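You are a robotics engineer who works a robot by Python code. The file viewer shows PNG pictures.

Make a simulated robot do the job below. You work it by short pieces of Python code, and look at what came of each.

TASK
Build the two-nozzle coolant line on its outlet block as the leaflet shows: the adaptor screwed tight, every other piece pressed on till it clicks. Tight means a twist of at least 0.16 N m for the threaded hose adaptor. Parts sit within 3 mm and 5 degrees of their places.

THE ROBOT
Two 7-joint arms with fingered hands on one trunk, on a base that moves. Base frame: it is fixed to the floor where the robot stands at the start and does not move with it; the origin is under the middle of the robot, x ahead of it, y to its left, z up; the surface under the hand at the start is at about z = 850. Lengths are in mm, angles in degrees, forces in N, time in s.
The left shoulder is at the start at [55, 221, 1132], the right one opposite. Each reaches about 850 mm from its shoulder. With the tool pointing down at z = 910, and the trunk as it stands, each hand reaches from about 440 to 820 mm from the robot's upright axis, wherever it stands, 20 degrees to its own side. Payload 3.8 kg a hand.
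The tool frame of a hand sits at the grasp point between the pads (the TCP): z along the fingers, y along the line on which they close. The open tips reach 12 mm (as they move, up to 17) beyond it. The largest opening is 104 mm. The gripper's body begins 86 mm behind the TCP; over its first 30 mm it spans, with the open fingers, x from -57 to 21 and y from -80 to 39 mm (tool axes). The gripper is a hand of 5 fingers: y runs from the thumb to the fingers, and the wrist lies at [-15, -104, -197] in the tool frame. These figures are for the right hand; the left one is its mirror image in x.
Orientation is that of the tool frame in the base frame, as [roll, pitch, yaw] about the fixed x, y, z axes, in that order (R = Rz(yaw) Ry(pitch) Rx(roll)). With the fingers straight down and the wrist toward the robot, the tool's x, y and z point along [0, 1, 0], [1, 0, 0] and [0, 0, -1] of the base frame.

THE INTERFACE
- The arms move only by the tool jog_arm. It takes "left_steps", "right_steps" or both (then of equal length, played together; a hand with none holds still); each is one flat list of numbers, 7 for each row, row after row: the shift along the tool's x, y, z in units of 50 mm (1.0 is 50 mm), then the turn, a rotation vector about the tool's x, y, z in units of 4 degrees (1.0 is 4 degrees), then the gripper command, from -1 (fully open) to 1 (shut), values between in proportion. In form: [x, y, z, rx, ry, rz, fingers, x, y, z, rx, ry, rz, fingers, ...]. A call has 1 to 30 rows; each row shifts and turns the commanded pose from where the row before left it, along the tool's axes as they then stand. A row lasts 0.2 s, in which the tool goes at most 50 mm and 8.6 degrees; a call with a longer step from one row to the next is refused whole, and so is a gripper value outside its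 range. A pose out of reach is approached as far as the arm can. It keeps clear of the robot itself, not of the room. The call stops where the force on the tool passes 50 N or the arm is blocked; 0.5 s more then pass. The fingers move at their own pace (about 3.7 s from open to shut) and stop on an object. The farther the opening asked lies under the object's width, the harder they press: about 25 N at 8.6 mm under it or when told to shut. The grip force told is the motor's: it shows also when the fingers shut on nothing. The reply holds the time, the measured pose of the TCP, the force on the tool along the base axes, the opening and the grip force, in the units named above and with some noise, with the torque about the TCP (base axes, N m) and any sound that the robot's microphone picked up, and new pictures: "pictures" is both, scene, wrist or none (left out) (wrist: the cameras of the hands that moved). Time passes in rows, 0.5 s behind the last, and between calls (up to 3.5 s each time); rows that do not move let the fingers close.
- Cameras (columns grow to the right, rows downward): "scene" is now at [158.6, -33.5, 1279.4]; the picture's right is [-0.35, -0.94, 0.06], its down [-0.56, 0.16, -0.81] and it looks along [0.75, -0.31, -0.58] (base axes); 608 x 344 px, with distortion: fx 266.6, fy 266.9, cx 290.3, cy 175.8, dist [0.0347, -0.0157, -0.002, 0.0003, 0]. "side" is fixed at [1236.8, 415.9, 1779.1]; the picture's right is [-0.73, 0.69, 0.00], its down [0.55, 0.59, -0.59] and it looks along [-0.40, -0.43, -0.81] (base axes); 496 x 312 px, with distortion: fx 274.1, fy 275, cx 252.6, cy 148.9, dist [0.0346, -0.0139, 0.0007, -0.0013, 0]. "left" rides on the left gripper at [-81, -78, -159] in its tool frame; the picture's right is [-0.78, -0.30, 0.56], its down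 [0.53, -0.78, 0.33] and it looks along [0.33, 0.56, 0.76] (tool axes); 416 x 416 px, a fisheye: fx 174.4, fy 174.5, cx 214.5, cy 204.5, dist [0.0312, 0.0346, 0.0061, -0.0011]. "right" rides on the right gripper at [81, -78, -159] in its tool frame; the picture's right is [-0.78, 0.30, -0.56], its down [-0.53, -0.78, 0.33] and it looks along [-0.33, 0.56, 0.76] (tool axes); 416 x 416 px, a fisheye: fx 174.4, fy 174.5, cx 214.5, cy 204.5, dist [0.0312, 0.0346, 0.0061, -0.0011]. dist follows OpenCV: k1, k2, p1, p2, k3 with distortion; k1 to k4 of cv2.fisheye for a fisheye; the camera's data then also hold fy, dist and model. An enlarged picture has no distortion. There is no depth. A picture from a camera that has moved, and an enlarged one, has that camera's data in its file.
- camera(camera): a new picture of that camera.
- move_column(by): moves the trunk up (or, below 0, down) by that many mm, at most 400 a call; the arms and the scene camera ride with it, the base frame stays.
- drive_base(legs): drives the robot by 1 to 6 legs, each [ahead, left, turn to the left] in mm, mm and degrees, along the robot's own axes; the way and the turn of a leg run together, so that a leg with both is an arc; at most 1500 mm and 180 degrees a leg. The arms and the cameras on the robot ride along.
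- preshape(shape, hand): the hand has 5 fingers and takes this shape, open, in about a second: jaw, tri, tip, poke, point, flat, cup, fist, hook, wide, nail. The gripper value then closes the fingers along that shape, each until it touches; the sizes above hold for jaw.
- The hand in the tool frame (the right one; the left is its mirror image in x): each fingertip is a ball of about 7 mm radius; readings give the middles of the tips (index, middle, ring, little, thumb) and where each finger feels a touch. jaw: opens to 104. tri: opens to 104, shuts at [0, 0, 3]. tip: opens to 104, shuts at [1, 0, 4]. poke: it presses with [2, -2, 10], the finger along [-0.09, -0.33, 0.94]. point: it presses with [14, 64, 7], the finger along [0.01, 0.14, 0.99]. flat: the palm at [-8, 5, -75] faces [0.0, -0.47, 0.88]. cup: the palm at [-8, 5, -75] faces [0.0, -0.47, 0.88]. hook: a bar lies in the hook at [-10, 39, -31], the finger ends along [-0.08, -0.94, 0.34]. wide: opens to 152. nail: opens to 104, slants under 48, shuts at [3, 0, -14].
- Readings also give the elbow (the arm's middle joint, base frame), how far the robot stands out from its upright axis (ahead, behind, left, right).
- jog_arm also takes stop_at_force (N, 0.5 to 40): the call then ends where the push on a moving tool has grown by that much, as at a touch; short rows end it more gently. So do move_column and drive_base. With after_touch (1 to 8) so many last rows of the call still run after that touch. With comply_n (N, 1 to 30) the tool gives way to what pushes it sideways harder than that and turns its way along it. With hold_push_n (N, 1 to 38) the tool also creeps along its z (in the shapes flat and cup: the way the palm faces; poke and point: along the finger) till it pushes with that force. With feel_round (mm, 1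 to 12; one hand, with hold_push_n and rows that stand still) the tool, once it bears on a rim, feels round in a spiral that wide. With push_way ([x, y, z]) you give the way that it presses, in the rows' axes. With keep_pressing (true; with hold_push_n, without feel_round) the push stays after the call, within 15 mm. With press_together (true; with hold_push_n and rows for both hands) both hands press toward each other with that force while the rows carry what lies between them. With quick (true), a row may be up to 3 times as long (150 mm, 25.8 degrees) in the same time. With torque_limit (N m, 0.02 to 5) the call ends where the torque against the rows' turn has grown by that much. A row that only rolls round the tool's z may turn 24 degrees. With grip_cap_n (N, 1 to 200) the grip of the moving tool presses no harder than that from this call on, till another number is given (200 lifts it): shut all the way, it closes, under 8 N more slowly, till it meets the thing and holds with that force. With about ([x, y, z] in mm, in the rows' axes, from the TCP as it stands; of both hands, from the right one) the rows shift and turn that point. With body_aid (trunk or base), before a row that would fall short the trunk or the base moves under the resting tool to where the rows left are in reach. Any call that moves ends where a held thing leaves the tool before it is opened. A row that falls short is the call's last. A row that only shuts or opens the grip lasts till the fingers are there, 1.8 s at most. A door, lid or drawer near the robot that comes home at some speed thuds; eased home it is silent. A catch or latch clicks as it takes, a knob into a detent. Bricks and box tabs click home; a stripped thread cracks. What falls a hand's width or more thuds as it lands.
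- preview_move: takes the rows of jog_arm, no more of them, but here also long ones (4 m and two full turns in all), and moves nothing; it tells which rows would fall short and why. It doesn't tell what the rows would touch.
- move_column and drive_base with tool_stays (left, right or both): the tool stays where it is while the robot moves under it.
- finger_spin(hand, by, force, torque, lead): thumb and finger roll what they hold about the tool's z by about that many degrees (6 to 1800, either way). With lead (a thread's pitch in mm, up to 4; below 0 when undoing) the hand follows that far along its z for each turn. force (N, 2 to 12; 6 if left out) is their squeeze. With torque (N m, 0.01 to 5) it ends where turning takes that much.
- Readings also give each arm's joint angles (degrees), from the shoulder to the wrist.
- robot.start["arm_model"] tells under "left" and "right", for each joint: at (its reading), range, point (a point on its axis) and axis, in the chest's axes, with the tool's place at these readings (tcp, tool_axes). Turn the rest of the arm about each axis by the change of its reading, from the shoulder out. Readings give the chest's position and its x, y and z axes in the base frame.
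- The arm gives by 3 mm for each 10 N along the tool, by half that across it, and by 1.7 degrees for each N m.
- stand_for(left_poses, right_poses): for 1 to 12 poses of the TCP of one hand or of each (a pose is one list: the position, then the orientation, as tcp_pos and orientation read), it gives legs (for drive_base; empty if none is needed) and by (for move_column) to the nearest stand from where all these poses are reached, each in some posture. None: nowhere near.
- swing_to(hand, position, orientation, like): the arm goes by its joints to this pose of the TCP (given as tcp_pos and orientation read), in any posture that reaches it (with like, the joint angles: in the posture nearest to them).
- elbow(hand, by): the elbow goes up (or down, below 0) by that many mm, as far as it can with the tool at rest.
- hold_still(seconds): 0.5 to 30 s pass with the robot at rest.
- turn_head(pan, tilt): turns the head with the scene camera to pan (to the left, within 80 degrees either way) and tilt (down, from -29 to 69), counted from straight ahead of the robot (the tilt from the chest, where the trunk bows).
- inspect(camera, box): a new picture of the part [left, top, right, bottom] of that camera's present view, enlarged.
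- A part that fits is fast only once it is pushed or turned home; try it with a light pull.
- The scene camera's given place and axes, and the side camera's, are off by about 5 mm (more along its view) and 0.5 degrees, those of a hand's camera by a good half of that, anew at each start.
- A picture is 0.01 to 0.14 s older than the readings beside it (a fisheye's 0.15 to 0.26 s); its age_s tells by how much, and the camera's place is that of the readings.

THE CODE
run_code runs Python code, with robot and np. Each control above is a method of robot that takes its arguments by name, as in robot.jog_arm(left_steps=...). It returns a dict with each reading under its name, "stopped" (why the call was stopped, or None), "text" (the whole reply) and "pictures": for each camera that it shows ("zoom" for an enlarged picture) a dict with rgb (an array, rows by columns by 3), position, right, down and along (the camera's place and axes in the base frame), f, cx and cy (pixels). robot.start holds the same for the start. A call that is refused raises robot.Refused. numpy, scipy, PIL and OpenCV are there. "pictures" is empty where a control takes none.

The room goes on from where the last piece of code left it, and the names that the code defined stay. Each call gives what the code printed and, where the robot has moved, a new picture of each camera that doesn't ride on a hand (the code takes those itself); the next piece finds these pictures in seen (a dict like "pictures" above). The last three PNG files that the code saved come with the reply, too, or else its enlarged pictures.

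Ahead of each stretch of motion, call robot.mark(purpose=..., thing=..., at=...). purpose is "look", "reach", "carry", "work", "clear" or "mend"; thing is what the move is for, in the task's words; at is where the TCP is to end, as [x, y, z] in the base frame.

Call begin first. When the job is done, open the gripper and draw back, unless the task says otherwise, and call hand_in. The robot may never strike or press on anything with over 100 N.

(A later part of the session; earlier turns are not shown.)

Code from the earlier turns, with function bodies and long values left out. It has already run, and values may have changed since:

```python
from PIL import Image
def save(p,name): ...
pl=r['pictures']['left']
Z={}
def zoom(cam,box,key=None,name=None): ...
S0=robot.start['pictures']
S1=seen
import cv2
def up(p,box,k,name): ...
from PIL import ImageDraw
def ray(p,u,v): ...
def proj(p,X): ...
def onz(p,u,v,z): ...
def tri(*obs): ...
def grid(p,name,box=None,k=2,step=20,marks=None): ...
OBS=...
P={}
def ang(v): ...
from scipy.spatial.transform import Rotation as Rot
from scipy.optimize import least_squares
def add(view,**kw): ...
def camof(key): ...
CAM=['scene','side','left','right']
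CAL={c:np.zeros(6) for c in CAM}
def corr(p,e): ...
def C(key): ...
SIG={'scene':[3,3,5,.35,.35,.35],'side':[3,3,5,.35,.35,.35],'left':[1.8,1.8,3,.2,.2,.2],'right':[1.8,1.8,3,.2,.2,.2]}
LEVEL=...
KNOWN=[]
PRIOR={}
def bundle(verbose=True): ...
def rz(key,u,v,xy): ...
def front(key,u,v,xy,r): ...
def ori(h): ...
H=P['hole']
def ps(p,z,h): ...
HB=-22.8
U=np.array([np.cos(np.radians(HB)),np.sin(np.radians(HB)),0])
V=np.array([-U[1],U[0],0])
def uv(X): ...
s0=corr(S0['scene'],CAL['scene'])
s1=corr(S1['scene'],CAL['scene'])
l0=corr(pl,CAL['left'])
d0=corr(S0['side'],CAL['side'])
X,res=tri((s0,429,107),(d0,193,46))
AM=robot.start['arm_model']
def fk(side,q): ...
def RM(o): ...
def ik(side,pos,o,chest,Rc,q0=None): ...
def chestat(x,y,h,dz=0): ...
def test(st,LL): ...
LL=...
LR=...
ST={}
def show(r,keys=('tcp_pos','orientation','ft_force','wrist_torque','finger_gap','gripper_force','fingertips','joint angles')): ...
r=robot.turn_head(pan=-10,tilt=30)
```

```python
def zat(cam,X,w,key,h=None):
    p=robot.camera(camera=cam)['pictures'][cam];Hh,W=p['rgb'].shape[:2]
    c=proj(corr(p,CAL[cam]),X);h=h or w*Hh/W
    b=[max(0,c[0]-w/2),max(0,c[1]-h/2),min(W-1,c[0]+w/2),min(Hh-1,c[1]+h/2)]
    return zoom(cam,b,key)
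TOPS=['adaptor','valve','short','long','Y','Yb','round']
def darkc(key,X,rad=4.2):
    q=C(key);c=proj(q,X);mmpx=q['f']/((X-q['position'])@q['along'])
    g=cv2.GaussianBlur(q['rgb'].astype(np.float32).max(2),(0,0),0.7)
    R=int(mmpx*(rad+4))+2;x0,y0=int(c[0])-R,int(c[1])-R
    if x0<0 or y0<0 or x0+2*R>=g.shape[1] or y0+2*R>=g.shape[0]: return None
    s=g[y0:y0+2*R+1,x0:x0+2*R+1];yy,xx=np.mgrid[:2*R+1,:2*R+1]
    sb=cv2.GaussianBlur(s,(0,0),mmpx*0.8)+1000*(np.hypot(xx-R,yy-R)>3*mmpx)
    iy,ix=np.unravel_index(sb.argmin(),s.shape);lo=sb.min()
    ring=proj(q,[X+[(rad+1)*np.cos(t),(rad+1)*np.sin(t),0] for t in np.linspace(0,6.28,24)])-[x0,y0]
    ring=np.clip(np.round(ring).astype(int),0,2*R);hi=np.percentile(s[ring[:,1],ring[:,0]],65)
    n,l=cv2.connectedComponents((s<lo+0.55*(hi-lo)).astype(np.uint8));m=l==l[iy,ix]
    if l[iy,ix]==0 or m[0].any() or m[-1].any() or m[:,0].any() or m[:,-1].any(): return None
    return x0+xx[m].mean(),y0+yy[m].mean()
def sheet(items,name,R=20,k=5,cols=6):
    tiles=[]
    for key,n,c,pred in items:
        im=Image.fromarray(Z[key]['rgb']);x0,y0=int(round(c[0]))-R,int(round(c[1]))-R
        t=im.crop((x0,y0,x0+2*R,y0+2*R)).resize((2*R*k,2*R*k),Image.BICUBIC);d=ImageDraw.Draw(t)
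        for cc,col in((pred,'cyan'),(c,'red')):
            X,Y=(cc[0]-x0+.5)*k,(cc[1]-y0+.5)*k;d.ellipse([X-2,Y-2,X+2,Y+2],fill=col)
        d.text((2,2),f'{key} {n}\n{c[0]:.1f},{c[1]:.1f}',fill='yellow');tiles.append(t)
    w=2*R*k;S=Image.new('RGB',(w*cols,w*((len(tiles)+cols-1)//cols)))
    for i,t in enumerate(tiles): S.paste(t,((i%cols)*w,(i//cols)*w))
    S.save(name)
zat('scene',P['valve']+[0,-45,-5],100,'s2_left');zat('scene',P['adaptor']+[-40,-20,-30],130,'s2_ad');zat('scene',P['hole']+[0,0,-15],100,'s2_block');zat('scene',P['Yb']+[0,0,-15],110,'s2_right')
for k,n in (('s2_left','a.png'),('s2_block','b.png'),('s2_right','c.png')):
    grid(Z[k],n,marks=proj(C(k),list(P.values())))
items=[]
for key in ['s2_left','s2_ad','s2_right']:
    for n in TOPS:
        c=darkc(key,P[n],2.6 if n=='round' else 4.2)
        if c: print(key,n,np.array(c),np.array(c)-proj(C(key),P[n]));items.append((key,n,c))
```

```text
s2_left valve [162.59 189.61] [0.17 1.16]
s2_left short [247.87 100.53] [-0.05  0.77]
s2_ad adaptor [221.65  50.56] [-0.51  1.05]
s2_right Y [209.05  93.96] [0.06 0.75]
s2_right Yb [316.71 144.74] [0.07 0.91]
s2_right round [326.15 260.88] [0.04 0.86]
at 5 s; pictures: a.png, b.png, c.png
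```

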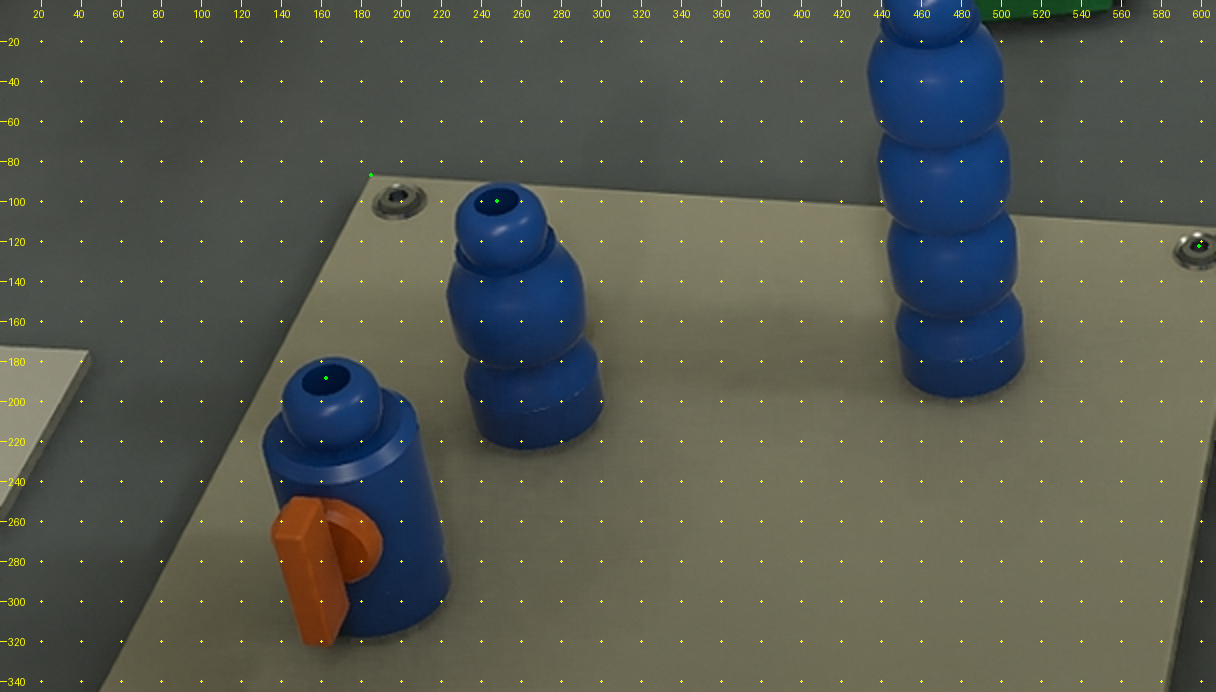

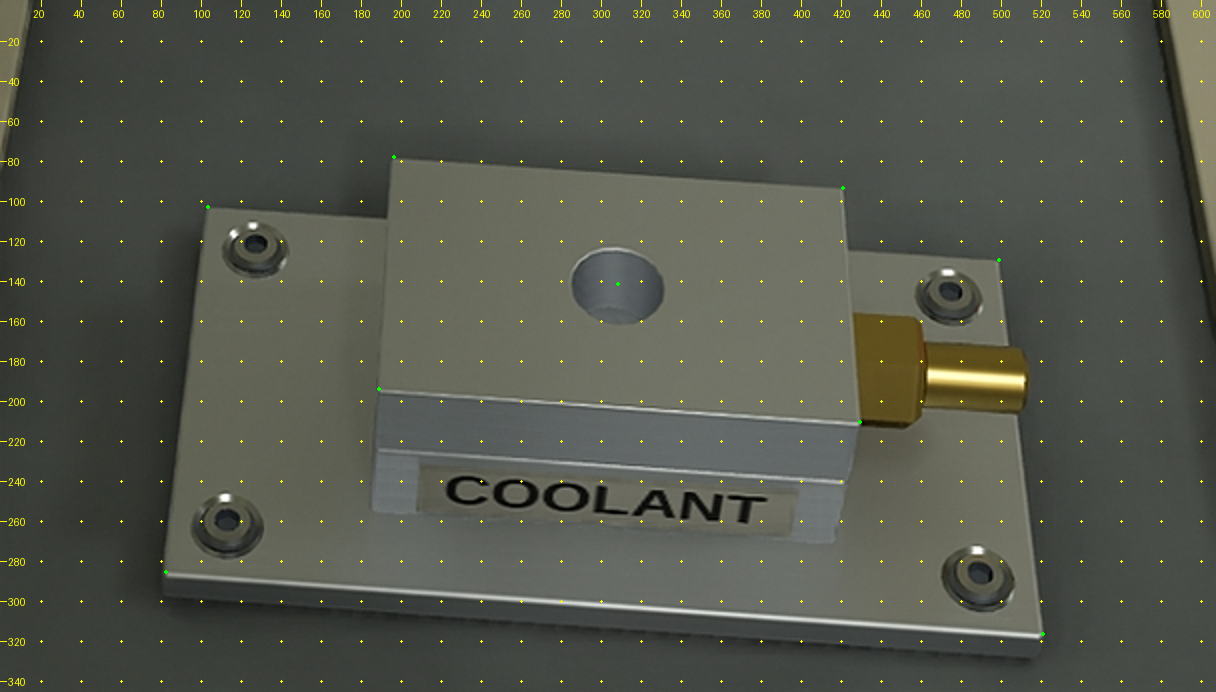

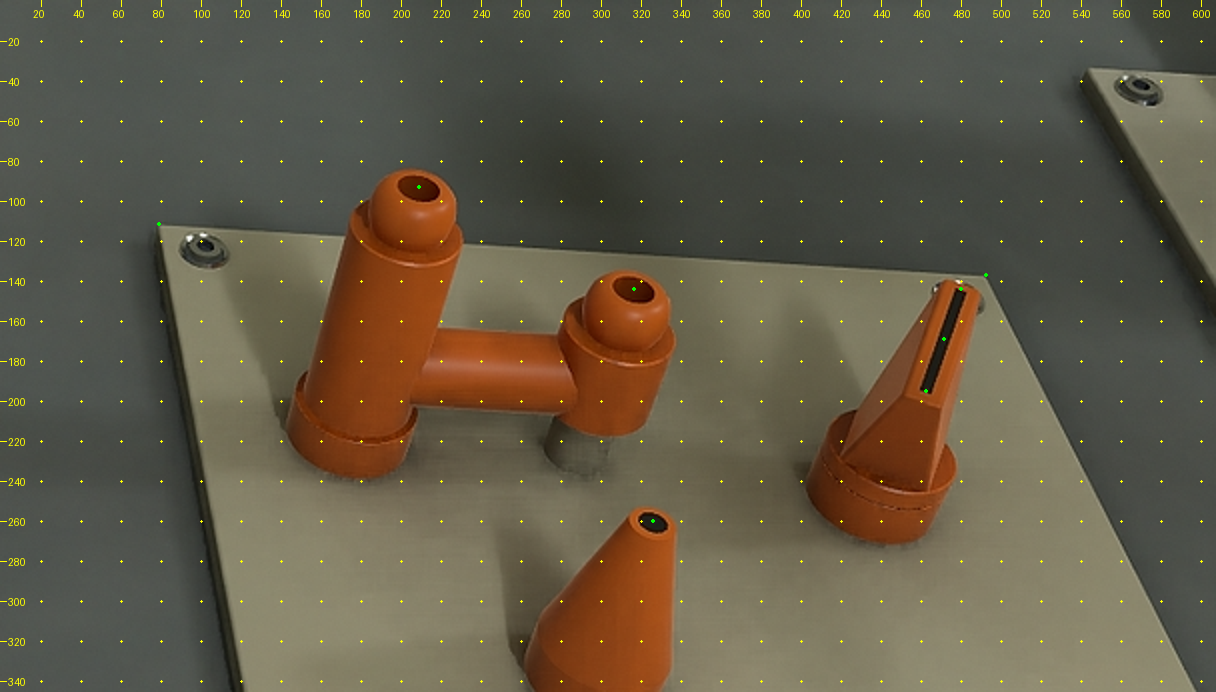

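```python
for key,n,c in items: add(key,**{n:c})
add('s2_block',hole=(308.3,142.2),b_fl=(196,78.3),b_fr=(420.7,93.7),b_nl=(188.7,194.5),b_nr=(429.5,211),p_fl=(103,103),p_fr=(499,129.7),p_nl=(82,286),p_nr=(521,317))
add('s2_right',Rcorner_fl=(78.5,112),Rcorner_fr=(492.3,137.7),flat_far=(480,144.3),flat_near=(462.5,196))
add('s2_left',Lcorner_fl=(184.5,87.3))
zat('left',(P['valve']+P['adaptor'])/2+[0,-30,0],95,'l2_left');zat('left',P['hole']+[0,0,-15],85,'l2_block');zat('right',P['hole']+[0,0,-15],85,'r2_block');zat('right',P['valve']+[-30,-20,0],90,'r2_left')
for k,n in (('l2_left','a.png'),('l2_block','b.png'),('r2_block','c.png')):
    grid(Z[k],n,marks=proj(C(k),list(P.values())))
items=[]
for key in ['l2_left','r2_left']:
    for n in TOPS[:4]:
        c=darkc(key,P[n],2.6 if n=='round' else 4.2)
        if c: print(key,n,np.array(c),np.array(c)-proj(C(key),P[n]));items.append((key,n,c))
```

```text
l2_left adaptor [172.18 296.25] [ 4.54 -0.97]
l2_left valve [125.9 137.1] [ 4.21 -0.73]
l2_left short [127.37  71.65] [ 3.83 -0.62]
at 5 s; pictures: a.png, b.png, c.png
```

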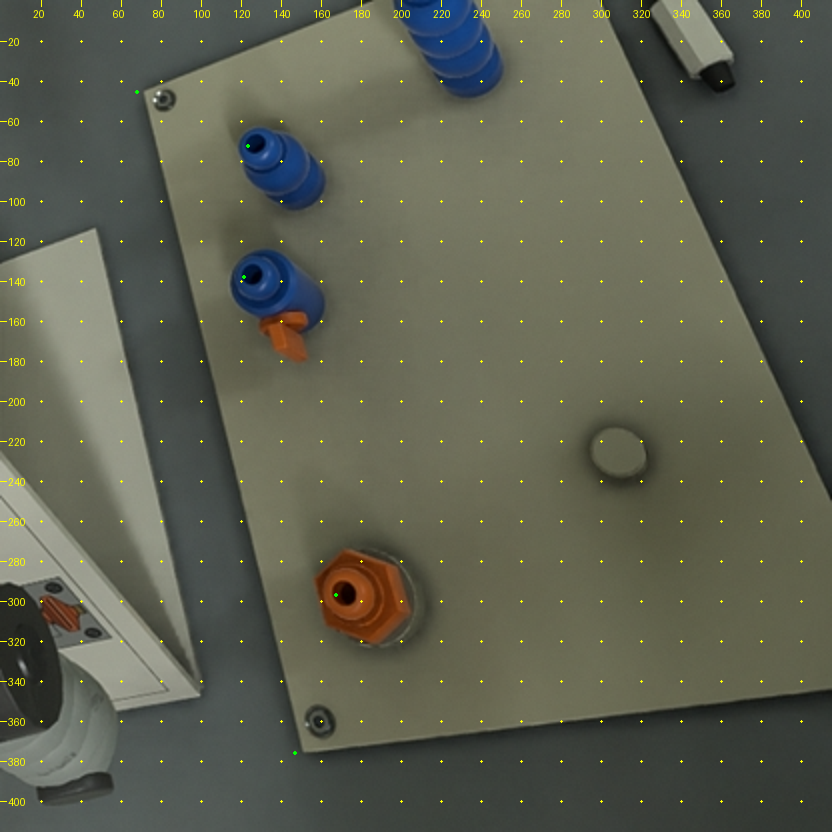

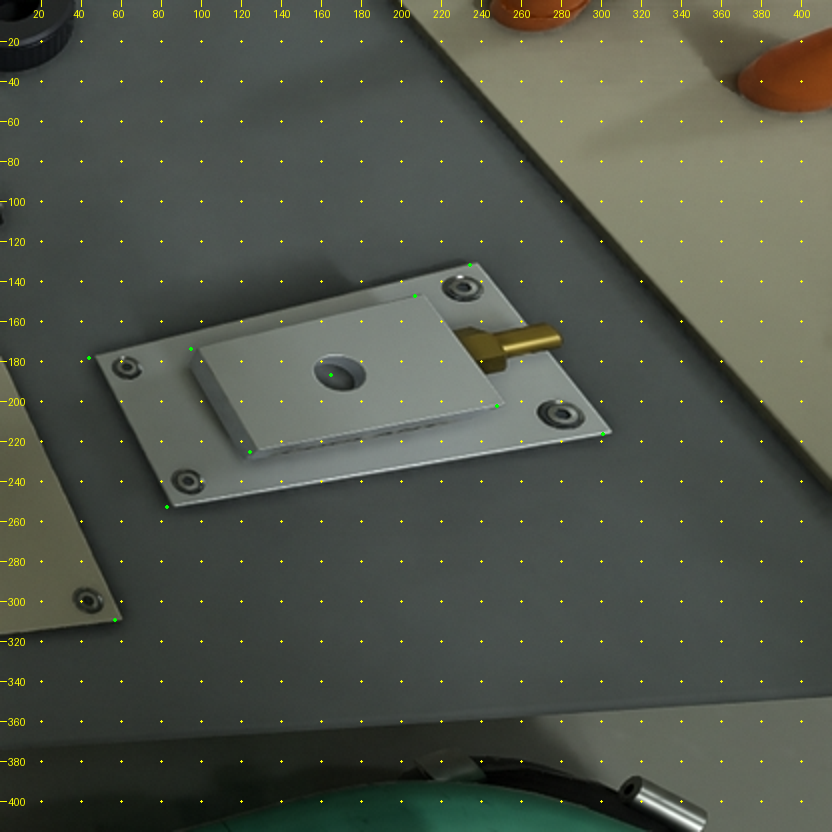

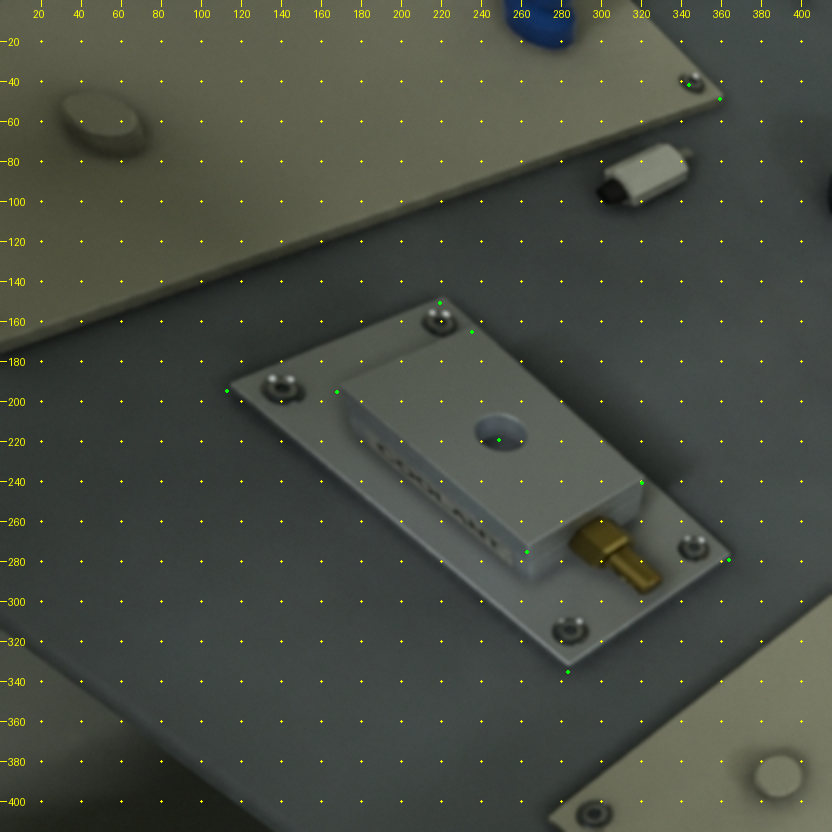

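```python
for key,n,c in items: add(key,**{n:c})
add('l2_left',Lcorner_fl=(71,44.5),Lcorner_nl=(150.7,375))
add('l2_block',hole=(169.3,185.5),b_fl=(99.3,172.7),b_fr=(211.3,146),b_nl=(129,224),b_nr=(252.7,201),p_fl=(47.3,177),p_fr=(238.3,130.7),p_nl=(86.7,252),p_nr=(305.3,215.3),Lcorner_nr=(60.3,308.5))
add('r2_block',hole=(250,215),b_nl=(168.7,192),b_nr=(263.5,271.3),p_nl=(113.5,191),p_nr=(284,331),p_fr=(365.3,276),p_fl=(220.5,147.3))
bundle()
def pose(side='right'): return np.array(ST[side+'_tcp_pos'],float),RM(ST[side+'_orientation'])
def Rh(h): return RM(ori(h))
def gv(w): return float(np.clip(1-2*w/104,-1,1))
from scipy.spatial.transform import Slerp
def rows_from(p0,R0,Ps,Rs,gs):
    out=[]
    for p,R,g in zip(Ps,Rs,gs):
        out+=list(R0.T@(p-p0)/50)+list(np.degrees(Rot.from_matrix(R0.T@R).as_rotvec())/4)+[g];p0,R0=p,R
    return [float(x) for x in out]
def path(p0,R0,wps,R1,g0,g1,n=None,v=30,w=6.5,blend=25,rspan=(0,1),gspan=(0,0.1)):
    pts=[np.array(p0,float)]+[np.array(x,float) for x in wps];D=[pts[0]]
    for i in range(1,len(pts)-1):
        a,b,c=pts[i-1:i+2];la,lc=np.linalg.norm(b-a),np.linalg.norm(c-b);r=min(blend,la/2,lc/2)
        A=b+(a-b)*r/la;Cc=b+(c-b)*r/lc
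        D+=[(1-t)**2*A+2*t*(1-t)*b+t*t*Cc for t in np.linspace(0,1,12)]
    D=np.array(D+[pts[-1]]);s=np.concatenate([[0],np.cumsum(np.linalg.norm(np.diff(D,axis=0),axis=1)+1e-9)]);L=s[-1]
    A=np.degrees(np.linalg.norm(Rot.from_matrix(R0.T@R1).as_rotvec()))
    if n is None: n=int(max(2,np.ceil(max(L/v,A/w/(rspan[1]-rspan[0]))*1.33)))
    t=np.arange(1,n+1)/n;e=.25
    f=np.where(t<e,t*t/(2*e),np.where(t>1-e,1-e-(1-t)**2/(2*e),t-e/2))/(1-e)
    Ps=np.stack([np.interp(f*L,s,D[:,i]) for i in range(3)],1)
    Rs=Slerp([0,1],Rot.from_matrix([R0,R1]))(np.clip((f-rspan[0])/(rspan[1]-rspan[0]),0,1)).as_matrix()
    gs=g0+(g1-g0)*np.clip((t-gspan[0])/(gspan[1]-gspan[0]),0,1)
    return rows_from(p0,R0,Ps,Rs,gs)
def B(u,v,z): return np.array([*(P['hole']+u*U+v*V)[:2],z])
pL,RL=pose('left');pR,RR=pose()
Lpark=B(-170,440,1130);print(Lpark,uv(pL))
ch,Rc=np.array(ST['chest position']),np.array(ST['chest axes']).T
q,e,m=ik('left',Lpark,ori(-15),ch,Rc);print(q,e,m,uv(ch+Rc@fk('left',q)[2][3]))
ls=path(pL,RL,[B(-130,320,1175),Lpark],Rh(-15),-1,-1,n=14)+[0,0,0,0,0,0,-1]*12
rs=path(pR,RR,[B(-40,150,1020),P['adaptor']+[0,0,45]],Rh(7.5),-1,gv(46),n=26,blend=80)
print(robot.preview_move(left_steps=ls,right_steps=rs)['text'])
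```

```text
scene [-0.92 -5.54  2.47 -0.24 -0.3  -0.4 ] [0.47 1.15 0.66 0.04 0.03 0.02]
side [-0.08 -4.49 -0.1   0.18  0.08  0.16] [1.93 1.93 1.72 0.08 0.09 0.06]
left [-0.27 -0.94 -3.02  0.17  0.07  0.21] [0.86 0.89 1.08 0.06 0.07 0.05]
right [ 1.74  2.98  3.43  0.03  0.69 -0.01] [1.02 0.76 0.97 0.06 0.08 0.06]
adaptor [666.33  65.47 900.6 ] [0.58 0.5  1.37]
valve [767.22  22.8  908.74] [0.63 0.52 1.39]
short [806.47  -9.12 908.69] [0.65 0.53 1.4 ]
long [796.74 -87.07 948.63] [0.67 0.55 1.39]
Lscrew_fr [ 814.34 -138.92  859.82] [0.67 0.57 1.44]
Lcorner_fr [ 818.75 -150.46  857.68] [0.64 0.56 1.39]
hole [ 600.9  -167.17  887.86] [0.46 0.43 1.34]
b_fl [ 634.28 -143.72  887.79] [0.48 0.45 1.34]
b_fr [ 607.13 -207.66  887.74] [0.46 0.44 1.34]
b_nl [ 594.34 -126.75  887.71] [0.46 0.43 1.34]
b_nr [ 567.21 -190.72  887.84] [0.43 0.42 1.34]
p_fl [ 657.86 -120.99  857.69] [0.49 0.46 1.35]
p_fr [ 607.27 -240.27  857.74] [0.45 0.44 1.35]
p_nl [594.18 -94.32 857.69] [0.46 0.43 1.35]
Y [ 669.97 -337.13  924.05] [0.55 0.51 1.37]
Yb [ 651.7  -379.38  902.69] [0.53 0.53 1.38]
round [ 600.27 -346.21  900.15] [0.49 0.5  1.37]
flat_far [ 632.58 -441.18  902.24] [0.53 0.59 1.38]
flat_near [ 610.99 -414.42  902.38] [0.52 0.57 1.37]
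Rcorner_fl [ 741.07 -335.15  857.54] [0.57 0.52 1.39]
Rcorner_fr [ 670.96 -500.48  857.58] [0.54 0.58 1.38]
Lcorner_nr [571.2  -45.67 857.47] [0.51 0.5  1.38]
Lcorner_nl [641.4  119.51 857.52] [0.58 0.55 1.38]
Lcorner_fl [889.02  14.77 857.57] [0.69 0.58 1.39]
p_nr [ 543.79 -213.29  857.68] [0.42 0.41 1.35]
cost 463.34911226729037 252
  big adaptor l0_left [2.44 0.64]
  big adaptor l2_left [-1.92  2.02]
  big valve r0_left [2.33 1.34]
  big valve l2_left [-2.58  1.49]
  big short l2_left [-2.59  1.12]
  big long r0_left [2.13 0.63]
  big Lcorner_fr r0_left [-0.46  2.11]
  big hole l2_block [-2.25  0.4 ]
  big hole r2_block [-0.54  3.62]
  big b_fl l0_block [ 3.01 -0.89]
  big b_fl l2_block [-2.75  0.64]
  big b_fr l0_block [ 2.4  -1.55]
  big b_fr l2_block [-2.09  0.21]
  big b_nl l0_block [ 3.63 -0.88]
  big b_nl r0_block [ 1.1  -3.27]
  big b_nl l2_block [-2.11  0.62]
  big b_nr d_block [1.84 2.19]
  big b_nr l0_block [ 3.14 -2.08]
  big b_nr r0_block [ 1.06 -3.08]
  big b_nr l2_block [-2.4  -0.16]
  big b_nr r2_block [-0.19  3.34]
  big p_fl r2_block [-0.34  3.15]
  big p_fr l0_block [ 0.8  -2.34]
  big p_fr l2_block [-2.66 -0.6 ]
  big p_fr r2_block [-1.56  3.23]
  big p_nl l0_block [ 2.05 -1.51]
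  big p_nl r0_block [ 0.48 -2.3 ]
  big p_nl r2_block [0.   2.51]
  big Rcorner_fr l0_right [-2.23  0.36]
  big Lcorner_nr l0_left [ 2.7  -1.53]
  big Lcorner_nr r0_left [-0.87 -2.72]
  big Lcorner_nl l0_left [2.27 0.16]
  big Lcorner_fl l2_left [-2.97  2.06]
  big p_nr l0_block [ 2.78 -2.17]
  big p_nr r2_block [-0.77  4.13]
[ 614.69  304.33 1130.  ] [  -4.59  223.55 1176.3 ]
[ 57.58 107.53 -16.77 124.72 104.53 -75.2   24.31] 0.009428393720092956 19.275710509823526 [-574.83  505.9  1206.45]
every row is in reach
left fingertips at the last pose, as now bent (base frame): [[668.0, 285.0, 1128.0], [673.0, 301.0, 1127.0], [679.0, 317.0, 1131.0], [680.0, 332.0, 1150.0], [557.0, 321.0, 1129.0]]
right fingertips at the last pose, as now bent (base frame): [[723.0, 80.0, 941.0], [726.0, 63.0, 940.0], [729.0, 46.0, 944.0], [729.0, 31.0, 963.0], [608.0, 58.0, 942.0]]
at 5 s; pictures: scene, side
```

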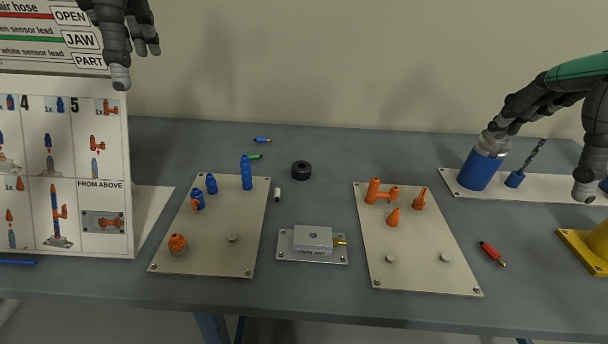

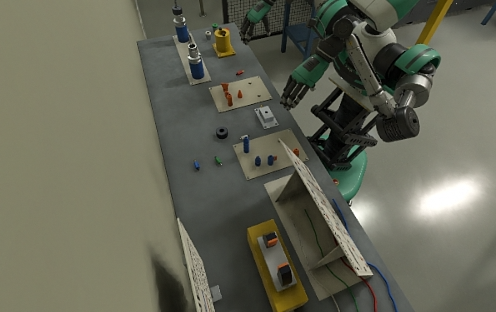

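```python
from scipy.sparse import lil_matrix
NU={};BS=np.zeros(3)
def stn(key): return key.split('_')[0]
def old(key): return stn(key) in('s0','s1','l0','r0','d')
def cfull(key,cal,nu,bs):
    q=corr(Z[key],cal[camof(key)]+nu.get(stn(key),np.zeros(6)))
    if old(key):
        R=Rot.from_euler('z',bs[2],degrees=True).as_matrix()
        for k in('right','down','along'): q[k]=R@q[k]
        q['position']=R@q['position']+[bs[0],bs[1],0]
    return q
def C(key): return cfull(key,CAL,NU,BS)
def bundle(verbose=True,sn=(.4,.04),sb=(2,2,.15)):
    global BS
    names=[k for k in OBS if len(OBS[k])>=2]
    views=sorted({o[0] for k in names for o in OBS[k]}|{k[0] for k in KNOWN});sts=sorted({stn(v) for v in views}-{'d'})
    n0=27+6*len(sts)
    x0=np.concatenate([CAL[c] for c in CAM]+[BS]+[NU.get(s,np.zeros(6)) for s in sts]+[tri(*[(C(a),u,v) for a,u,v in OBS[k]])[0] for k in names])
    by={v:[(i,u,w) for i,k in enumerate(names) for a,u,w in OBS[k] if a==v] for v in views}
    def f(x,det=False):
        cal={c:x[6*i:6*i+6] for i,c in enumerate(CAM)};bs=x[24:27];nu={s:x[27+6*i:33+6*i] for i,s in enumerate(sts)};X=x[n0:].reshape(-1,3);pts=dict(zip(names,X))
        Vw={v:cfull(v,cal,nu,bs) for v in views};r=[];lab=[]
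        for v in views:
            if not by[v]: continue
            a=np.array(by[v]);ii=a[:,0].astype(int);q=Vw[v]
            s=np.hypot(0.5,0.12*q['f']/np.linalg.norm(X[ii]-q['position'],axis=1))
            e=(np.atleast_2d(proj(q,X[ii]))-a[:,1:])/s[:,None];r+=list(e.ravel())
            if det: lab+=[(names[i],v,ee) for i,ee in zip(ii,e)]
        for a,u,v,Xk,sg in KNOWN:
            s=sg*Vw[a]['f']/np.linalg.norm(Xk-Vw[a]['position']);e=(proj(Vw[a],Xk)-[u,v])/s;r+=list(e);lab.append(('known',a,e))
        for c in CAM: r+=list(cal[c]/SIG[c])
        r+=list(bs/sb)
        for s in sts: r+=list(nu[s]/np.repeat(sn,3))
        for g in LEVEL:
            z=np.array([pts[k][2] for k in g if k in pts]); r+=list((z-z.mean())/0.15)
        for k,(Xp,s) in PRIOR.items(): r+=list((pts[k]-Xp)/s)
        return lab if det else np.array(r)
    s=least_squares(f,x0,method='lm')
    sd=np.sqrt(np.diag(np.linalg.inv(s.jac.T@s.jac)))
    for i,c in enumerate(CAM): CAL[c]=s.x[6*i:6*i+6]; print(c,CAL[c],sd[6*i:6*i+6])
    BS=s.x[24:27];print('BS',BS,sd[24:27])
    for i,t in enumerate(sts): NU[t]=s.x[27+6*i:33+6*i];print(t,NU[t])
    for i,k in enumerate(names):
        P[k]=s.x[n0+3*i:n0+3+3*i]
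        if verbose and (k in TOPS+['hole','Lcorner_nr'] or k[0]=='T'): print(k,P[k],sd[n0+3*i:n0+3+3*i])
    P['flat']=(P['flat_far']+P['flat_near'])/2
    print('cost',2*s.cost,len(s.fun)-len(x0),'tray',np.linalg.norm(P['Lcorner_nr']-P['Lcorner_fr']),np.linalg.norm(P['Lcorner_nr']-P['Lcorner_nl']))
    for k,a,e in f(s.x,True):
        if np.abs(e).max()>2.5: print('  big',k,a,e)
bundle(sn=(.01,.001));bundle()
```

```text
scene [-0.82 -5.94  2.47 -0.22 -0.29 -0.4 ] [0.42 1.17 0.75 0.04 0.08 0.04]
side [-0.8  -4.17 -3.18  0.13  0.04  0.19] [2.12 2.23 3.01 0.08 0.09 0.09]
left [-0.67 -1.83 -2.98  0.18  0.06  0.2 ] [0.97 0.96 1.22 0.07 0.07 0.07]
right [2.37 3.09 3.8  0.06 0.73 0.01] [1.05 0.89 1.24 0.08 0.07 0.07]
BS [-0.49 -0.13  0.01] [0.48 0.37 0.02]
l0 [ 0.01 -0.   -0.01  0.    0.   -0.  ]
l2 [-0.01  0.    0.01 -0.   -0.    0.  ]
r0 [ 0.   -0.01 -0.    0.    0.    0.  ]
r2 [-0.    0.01  0.   -0.   -0.   -0.  ]
s0 [-0.  0. -0. -0. -0. -0.]
s1 [-0.  0.  0.  0. -0.  0.]
s2 [ 0.01 -0.    0.    0.    0.   -0.  ]
adaptor [667.46  65.42 900.02] [1.13 0.85 1.94]
valve [768.56  22.64 908.24] [1.38 0.98 1.92]
short [807.91  -9.36 908.22] [1.48 1.03 1.92]
long [798.12 -87.51 948.27] [1.47 1.04 1.84]
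hole [ 601.88 -167.82  887.23] [1.03 0.88 1.98]
Y [ 671.11 -338.22  923.54] [1.31 1.27 1.92]
Yb [ 652.81 -380.6   902.1 ] [1.3  1.37 1.97]
round [ 601.26 -347.34  899.54] [1.16 1.25 1.98]
Lcorner_nr [572.12 -46.02 856.73] [0.93 0.75 2.06]
cost 646.4290987052854 252 tray 269.4888433246481 179.9444002949961
  big b_nr d_block [2.27 2.5 ]
  big b_fl l0_block [ 3.5  -1.05]
  big b_fr l0_block [ 2.74 -1.83]
  big b_nl l0_block [ 4.21 -1.03]
  big b_nr l0_block [ 3.64 -2.44]
  big p_fr l0_block [ 0.86 -2.76]
  big p_nr l0_block [ 3.2  -2.55]
  big adaptor l0_left [2.87 0.74]
  big Lcorner_nr l0_left [ 3.13 -1.87]
  big Lcorner_nl l0_left [2.68 0.11]
  big Rcorner_fr l0_right [-2.57  0.42]
  big hole l2_block [-2.58  0.48]
  big b_fl l2_block [-3.25  0.73]
  big b_nr l2_block [-2.72 -0.19]
  big p_fr l2_block [-3.07 -0.76]
  big valve l2_left [-3.02  1.82]
  big short l2_left [-3.01  1.36]
  big Lcorner_fl l2_left [-3.53  2.39]
  big b_nl r0_block [ 1.37 -3.9 ]
  big b_nr r0_block [ 1.32 -3.75]
  big p_nl r0_block [ 0.57 -2.72]
  big valve r0_left [2.69 1.64]
  big Lcorner_fr r0_left [-0.66  2.66]
  big Lcorner_nr r0_left [-1.06 -3.26]
  big hole r2_block [-0.61  4.21]
  big b_nr r2_block [-0.15  3.91]
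  big p_fl r2_block [-0.41  3.69]
  big p_fr r2_block [-1.77  3.82]
  big p_nl r2_block [-0.08  2.88]
  big p_nr r2_block [-0.82  4.93]
scene [-2.55 -3.03  3.63 -0.23 -0.33 -0.46] [0.86 1.35 1.16 0.06 0.09 0.07]
side [ 1.7  -1.82 -0.3   0.15  0.06  0.07] [2.24 2.27 3.26 0.08 0.1  0.1 ]
left [ 1.1  -0.23 -1.51 -0.11 -0.12  0.06] [1.13 1.1  1.43 0.09 0.09 0.09]
right [ 1.51  0.32  5.42 -0.34  0.36 -0.14] [1.19 1.1  1.48 0.1  0.09 0.09]
BS [ 0.39 -0.31  0.  ] [0.63 0.63 0.04]
l0 [ 0.78 -0.16 -0.23 -0.    0.04 -0.01]
l2 [-0.73  0.15  0.2  -0.   -0.05  0.02]
r0 [ 0.09 -0.77 -0.1   0.04  0.01  0.02]
r2 [-0.02  0.78  0.19 -0.05  0.01 -0.03]
s0 [-0.02  0.12 -0.38 -0.01 -0.   -0.01]
s1 [-0.21 -0.07  0.1  -0.   -0.01  0.02]
s2 [ 0.18 -0.11  0.31  0.01  0.   -0.01]
adaptor [666.41  67.24 897.54] [1.32 1.14 2.05]
valve [767.65  24.72 905.46] [1.52 1.2  2.02]
short [807.05  -7.16 905.36] [1.61 1.23 2.02]
long [797.33 -85.34 945.34] [1.58 1.21 1.93]
hole [ 601.46 -165.73  884.74] [1.23 1.1  2.08]
Y [ 670.81 -335.68  921.01] [1.45 1.43 2.01]
Yb [ 652.58 -378.02  899.62] [1.46 1.54 2.07]
round [ 601.05 -344.86  897.14] [1.35 1.44 2.08]
Lcorner_nr [571.36 -44.34 854.33] [1.17 1.05 2.16]
cost 150.5335037431441 252 tray 268.9797793395523 179.91844214042538
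  big b_nr d_block [2.05 2.75]
at 5 s; pictures: none, as the robot has not moved
```

```python
def show(r,side=None):
    ST.update({k:v for k,v in r.items() if k not in('pictures','text')})
    skip=('chest a','stands','trunk','head','robot x','left_shape','right_shape')+({'left':('right_',),'right':('left_',),None:()}[side])
    print('\n'.join(l for l in r['text'].split('\n') if not l.startswith(skip)))
    if r.get('stopped'): print('STOPPED',r['stopped'])
    return r
G={'left':-1,'right':-1}
def jog(side,rows,quiet=False,**kw):
    r=robot.jog_arm(**{side+'_steps':[float(x) for x in rows]},**kw);G[side]=rows[-1]
    if quiet:
        ST.update({k:v for k,v in r.items() if k not in('pictures','text')});return r
    return show(r,side)
def go(side,wps,R1,g=None,jk={},check=True,**kw):
    p,R=pose(side);g=G[side] if g is None else g
    rows=path(p,R,wps,R1,G[side],g,**kw)
    if check:
        t=robot.preview_move(**{side+'_steps':rows})['text']
        if 'every row is in reach' not in t: print(t);raise RuntimeError('preview')
    return jog(side,rows,**jk)
def mark(purpose,thing,at): robot.mark(purpose=purpose,thing=thing,at=[round(float(x),1) for x in at])
A=P['adaptor'].copy()
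mark('reach','threaded hose adaptor',[A[0],A[1],880])
show(robot.preshape(shape='tip',hand='left'),'left')
go('left',[[A[0]-8,A[1],1020],[A[0],A[1],925]],Rh(-52.5),g=gv(46),blend=60)
save(robot.camera(camera='left')['pictures']['left'],'a.png')
zat('left',A+[0,0,10],110,'l3_a');grid(Z['l3_a'],'b.png',marks=proj(C('l3_a'),list(P.values())))
def tips(side):
    p,R=pose(side);return p+np.array(ST[side+'_fingertips'])@R.T
zat('scene',A+[0,0,15],110,'s3_a');grid(Z['s3_a'],'c.png',marks=proj(C('s3_a'),list(P.values())+list(tips('left'))))
```

```text
t: 5.8
left_tcp_pos: [683.3, 40.7, 1176.3]
left_orientation: [179.9, 0.1, 80.1]
left_ft_force: [-0.1, -1.0, 0.2]
left_wrist_torque: [0.03, 0.0, 0.02]
left_finger_gap: 98.0
left_gripper_force: 0.1
left_fingertips: [[0.1, 58.5, 2.0], [9.3, -3.0, -45.9], [25.1, -6.4, -52.8], [36.3, -9.0, -55.5], [0.5, -58.1, 2.5]]
left_joint angles: [99.5, 29.7, -47.8, 102.4, 61.2, -115.2, 54.3]
left_elbow: [540.2, 318.1, 1153.8]
chest position: [181.9, 27.0, 1138.4]
t: 8.8
left_tcp_pos: [665.2, 69.4, 925.3]
left_orientation: [-179.6, -0.1, 37.6]
left_ft_force: [0.9, -0.1, -0.4]
left_wrist_torque: [0.03, 0.02, -0.01]
left_finger_gap: 45.8
left_gripper_force: 0.1
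left_fingertips: [[0.1, 30.0, 4.0], [9.0, -4.5, -47.3], [25.2, -7.2, -55.5], [36.5, -7.7, -62.1], [-0.4, -31.0, 3.5]]
left_joint angles: [68.5, 58.0, -57.1, 120.0, 70.4, -67.5, 14.5]
left_elbow: [459.0, 443.5, 1054.9]
left joints allow a turn about the tool's z of: [180.0, -150.0]
chest position: [182.4, 28.2, 1136.1]
at 9 s; pictures: scene, side, a.png, b.png, c.png
```

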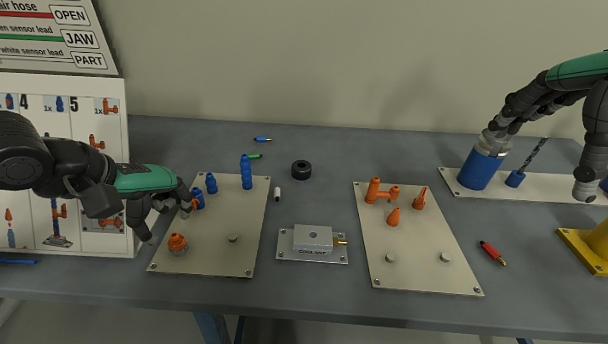

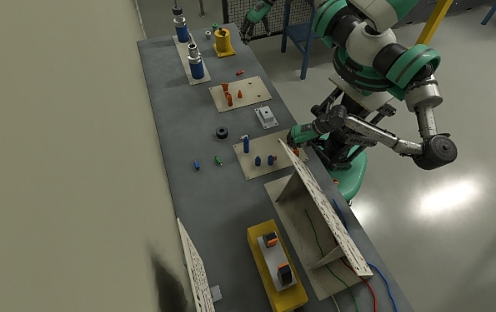

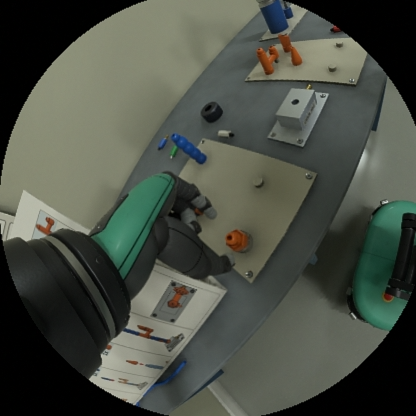

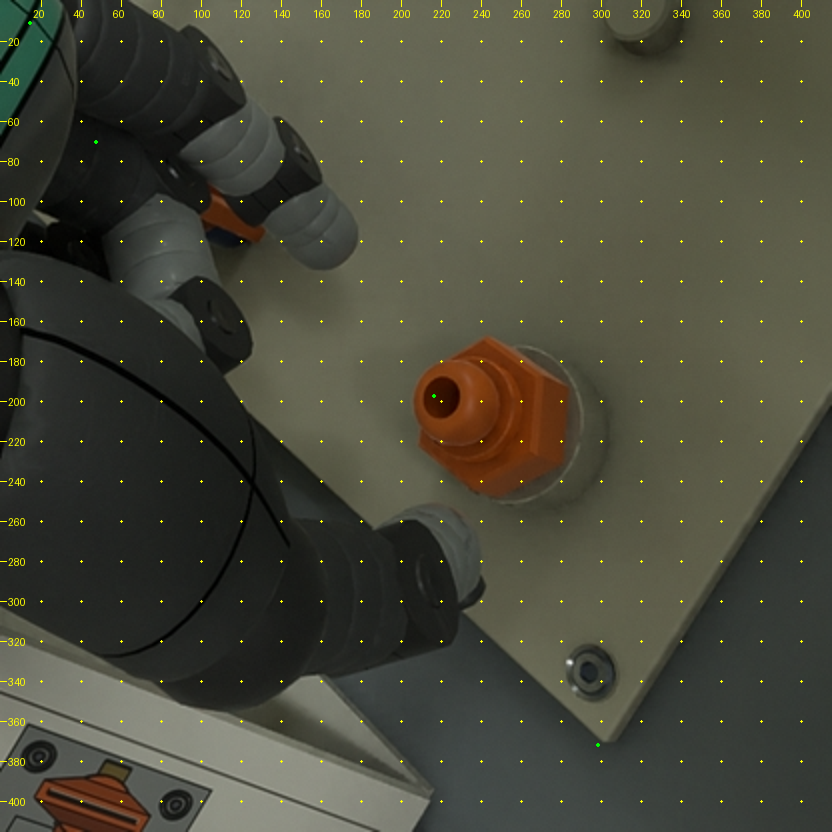

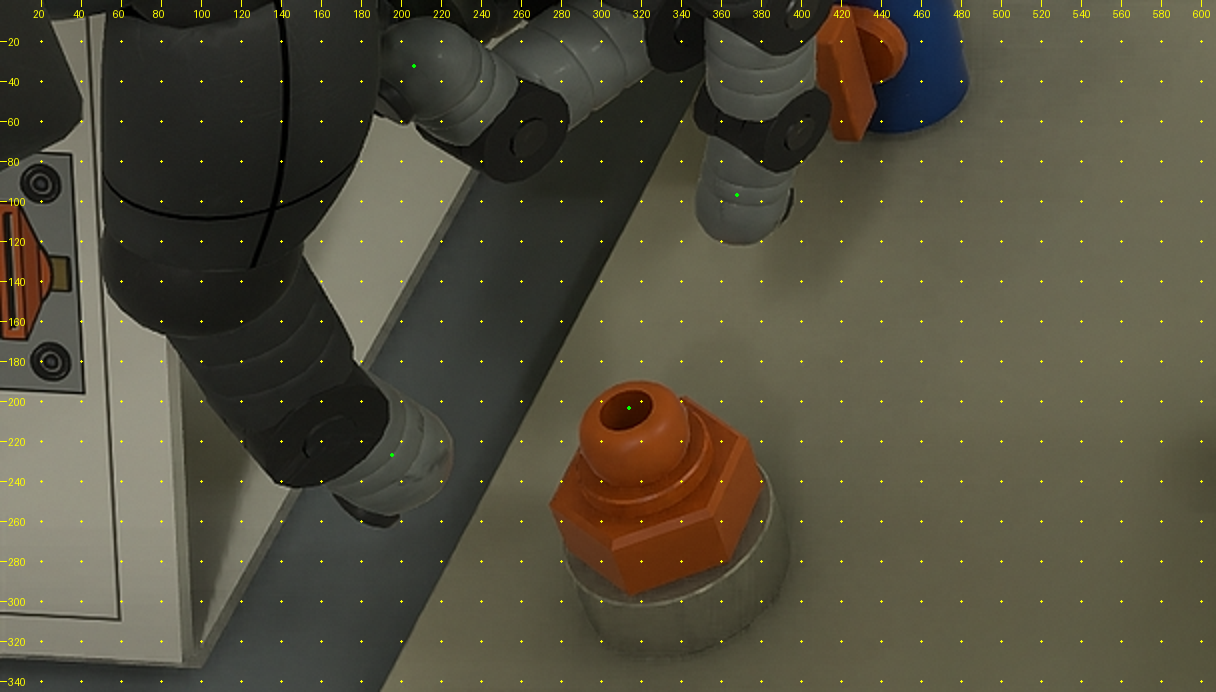

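```python
print(proj(C('l3_a'),tips('left')))
for i in range(4):
    r=robot.camera(camera='left');print(r['pictures']['left']['position'],r['pictures']['left']['along']*1000,r.get('left_tcp_pos'),r.get('t'))
zat('left',P['hole']+[0,0,-15],80,'l3_block');zat('left',P['long']+[-30,-40,-60],110,'l3_long');zat('left',P['Yb'],70,'l3_right')
for key,ns in [('l3_a',['adaptor']),('s3_a',['adaptor']),('l3_long',['long']),('l3_right',['Y','Yb','round'])]:
    for n in ns:
        c=darkc(key,P[n],2.6 if n=='round' else 4.2)
        if c: print(key,n,np.array(c),np.array(c)-proj(C(key),P[n]))
for k,n in (('l3_block','a.png'),('l3_long','b.png'),('l3_right','c.png')):
    grid(Z[k],n,marks=proj(C(k),list(P.values())))
```

```text
[[156.75 119.17]
 [ 57.9  185.85]
 [ -5.62 217.82]
 [-54.35 235.36]
 [214.23 280.92]]
[ 553.8   81.9 1085.2] [ 601.  -231.9 -764.9] None None
[ 553.8   81.9 1085.2] [ 601.  -231.9 -764.9] None None
[ 553.8   81.9 1085.2] [ 601.  -231.9 -764.9] None None
[ 553.8   81.9 1085.2] [ 601.  -231.9 -764.9] None None
l3_a adaptor [220.61 198.34] [4.32 0.74]
s3_a adaptor [312.68 204.86] [-1.36  1.24]
l3_long long [ 96.31 243.27] [6.04 2.19]
at 9 s; pictures: a.png, b.png, c.png
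```

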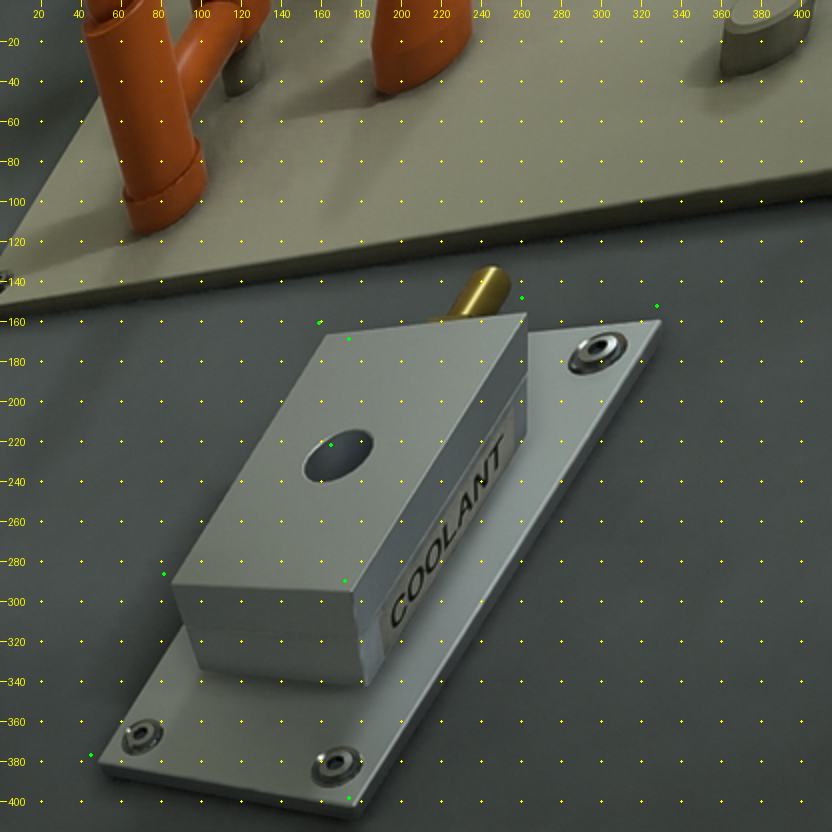

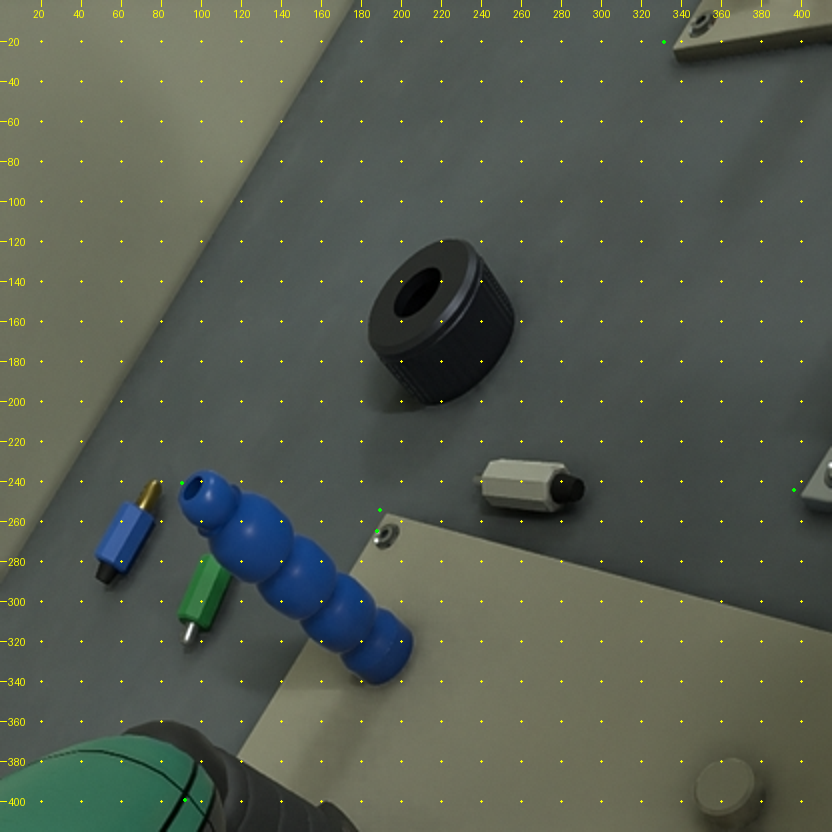

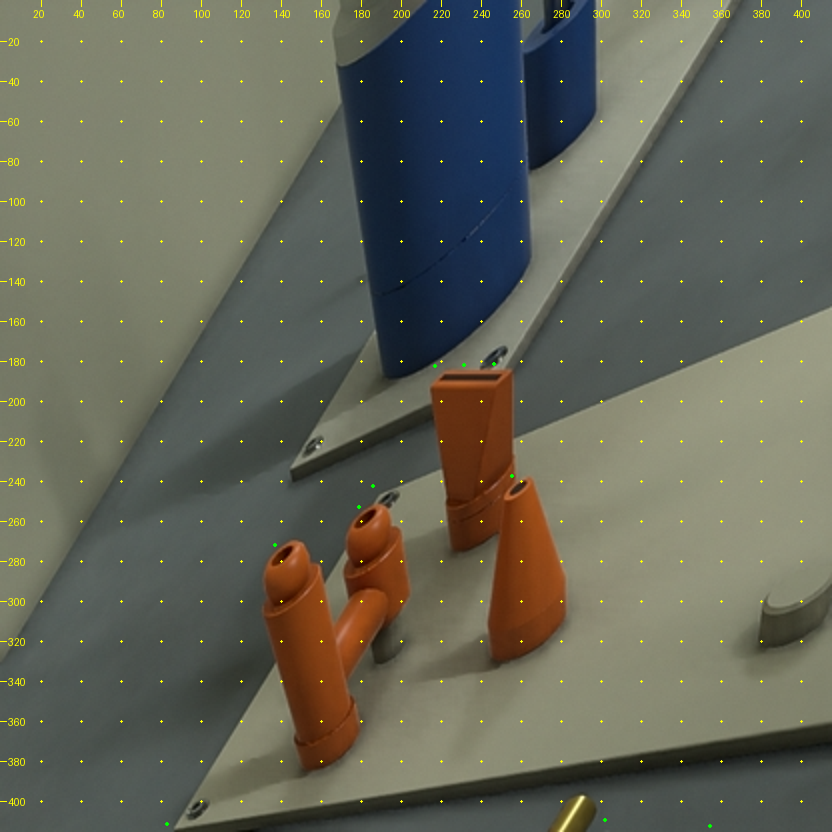

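```python
add('l3_a',adaptor=(220.4,198.2),Lcorner_nl=(303,370));add('s3_a',adaptor=(312.6,204.5))
add('l3_block',hole=(168.7,227),b_fl=(85,290.3),b_fr=(162.3,166.5),b_nl=(175.7,295.3),b_nr=(263,155.5),p_fl=(48.5,380.5),p_nl=(177,402.7),p_nr=(330.5,159))
add('l3_long',long=(96,243),Lcorner_fr=(193,256),Rcorner_fl=(335.7,24))
add('l3_right',Y=(141.5,276.5),Yb=(183,258),round=(258.5,243),flat_far=(221,188),flat_near=(249.5,187.7))
KNOWN.append(('l3_a',160.5,115.5,tips('left')[0],1.0));KNOWN.append(('s3_a',369.5,99,tips('left')[0],1.0))
bundle()
p,R=pose('left');print(R.T@(P['adaptor']-p))
print(proj(C('l3_a'),tips('left')),proj(C('s3_a'),tips('left')))
```

```text
scene [-2.6  -2.36  2.36 -0.2  -0.33 -0.48] [0.69 0.85 0.94 0.06 0.08 0.06]
side [ 1.66 -0.04 -6.37  0.11 -0.03  0.06] [1.94 1.75 2.11 0.08 0.09 0.09]
left [ 0.11  0.58 -2.36 -0.04 -0.17 -0.08] [0.62 0.59 1.01 0.06 0.07 0.08]
right [ 2.4   1.34  5.31 -0.31  0.39 -0.16] [0.97 0.86 1.1  0.09 0.08 0.08]
BS [-0.58  0.18 -0.03] [0.48 0.59 0.04]
l0 [ 1.24 -0.22  0.23 -0.01  0.05  0.02]
l2 [-0.52  0.14  0.41  0.02 -0.03  0.04]
l3 [-0.71  0.1  -0.69 -0.01 -0.02 -0.07]
r0 [ 0.11 -0.74 -0.08  0.04  0.01  0.02]
r2 [ 0.01  0.81  0.18 -0.05  0.01 -0.03]
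s0 [ 0.25  0.15 -0.4  -0.01 -0.   -0.02]
s1 [-0.71 -0.03  0.11 -0.   -0.03  0.  ]
s2 [ 0.23 -0.04  0.21  0.01  0.01  0.01]
s3 [ 0.18 -0.11  0.09  0.01  0.02 -0.  ]
adaptor [667.24  68.15 895.67] [0.68 0.49 1.06]
valve [769.01  25.32 903.71] [0.77 0.55 1.06]
short [808.67  -6.74 903.63] [0.82 0.59 1.06]
long [798.84 -85.41 943.84] [0.84 0.61 1.03]
hole [ 601.9  -166.32  882.7 ] [0.72 0.59 1.06]
Y [ 671.47 -337.25  919.4 ] [0.92 0.83 1.05]
Yb [ 653.3  -379.95  897.74] [0.96 0.9  1.07]
round [ 601.55 -346.64  895.16] [0.9  0.84 1.07]
Lcorner_nr [571.61 -44.2  852.2 ] [0.67 0.54 1.1 ]
cost 195.78706817244247 294 tray 270.70748213106833 180.71530273276943
  big b_nr d_block [2.05 2.86]
[ 0.8   2.44 29.62]
[[162.09 116.97]
 [ 65.6  181.71]
 [  2.71 213.07]
 [-45.51 230.2 ]
 [219.43 277.12]] [[368.18  95.47]
 [207.21  31.2 ]
 [153.51  -7.91]
 [119.56 -40.3 ]
 [196.42 225.13]]
at 9 s; pictures: none, as the robot has not moved
```

```python
A=P['adaptor'].copy()
go('left',[[A[0],A[1],879.5]],Rh(-52.5),n=5)
zat('left',A+[0,0,-15],90,'l4_a');grid(Z['l4_a'],'b.png',marks=proj(C('l4_a'),list(P.values())+list(tips('left'))))
zat('scene',A+[0,0,-15],100,'s4_a');grid(Z['s4_a'],'c.png',marks=proj(C('s4_a'),list(P.values())+list(tips('left'))))
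p,R=pose('left');print(R.T@(P['adaptor']-p))
```

```text
t: 10.2
left_tcp_pos: [666.7, 68.3, 879.0]
left_orientation: [179.9, 0.2, 37.5]
left_ft_force: [-0.5, 0.1, 0.0]
left_wrist_torque: [-0.01, 0.04, -0.03]
left_finger_gap: 45.8
left_gripper_force: 0.0
left_fingertips: [[0.1, 30.0, 4.0], [9.0, -4.5, -47.3], [25.2, -7.2, -55.5], [36.5, -7.7, -62.1], [-0.4, -31.0, 3.5]]
left_joint angles: [63.3, 57.9, -59.3, 118.4, 65.9, -61.5, 13.2]
left_elbow: [445.6, 444.4, 1041.4]
left joints allow a turn about the tool's z of: [180.0, -150.0]
chest position: [182.4, 28.3, 1136.1]
[  0.28   0.48 -16.67]
at 10 s; pictures: scene, side, b.png, c.png
```

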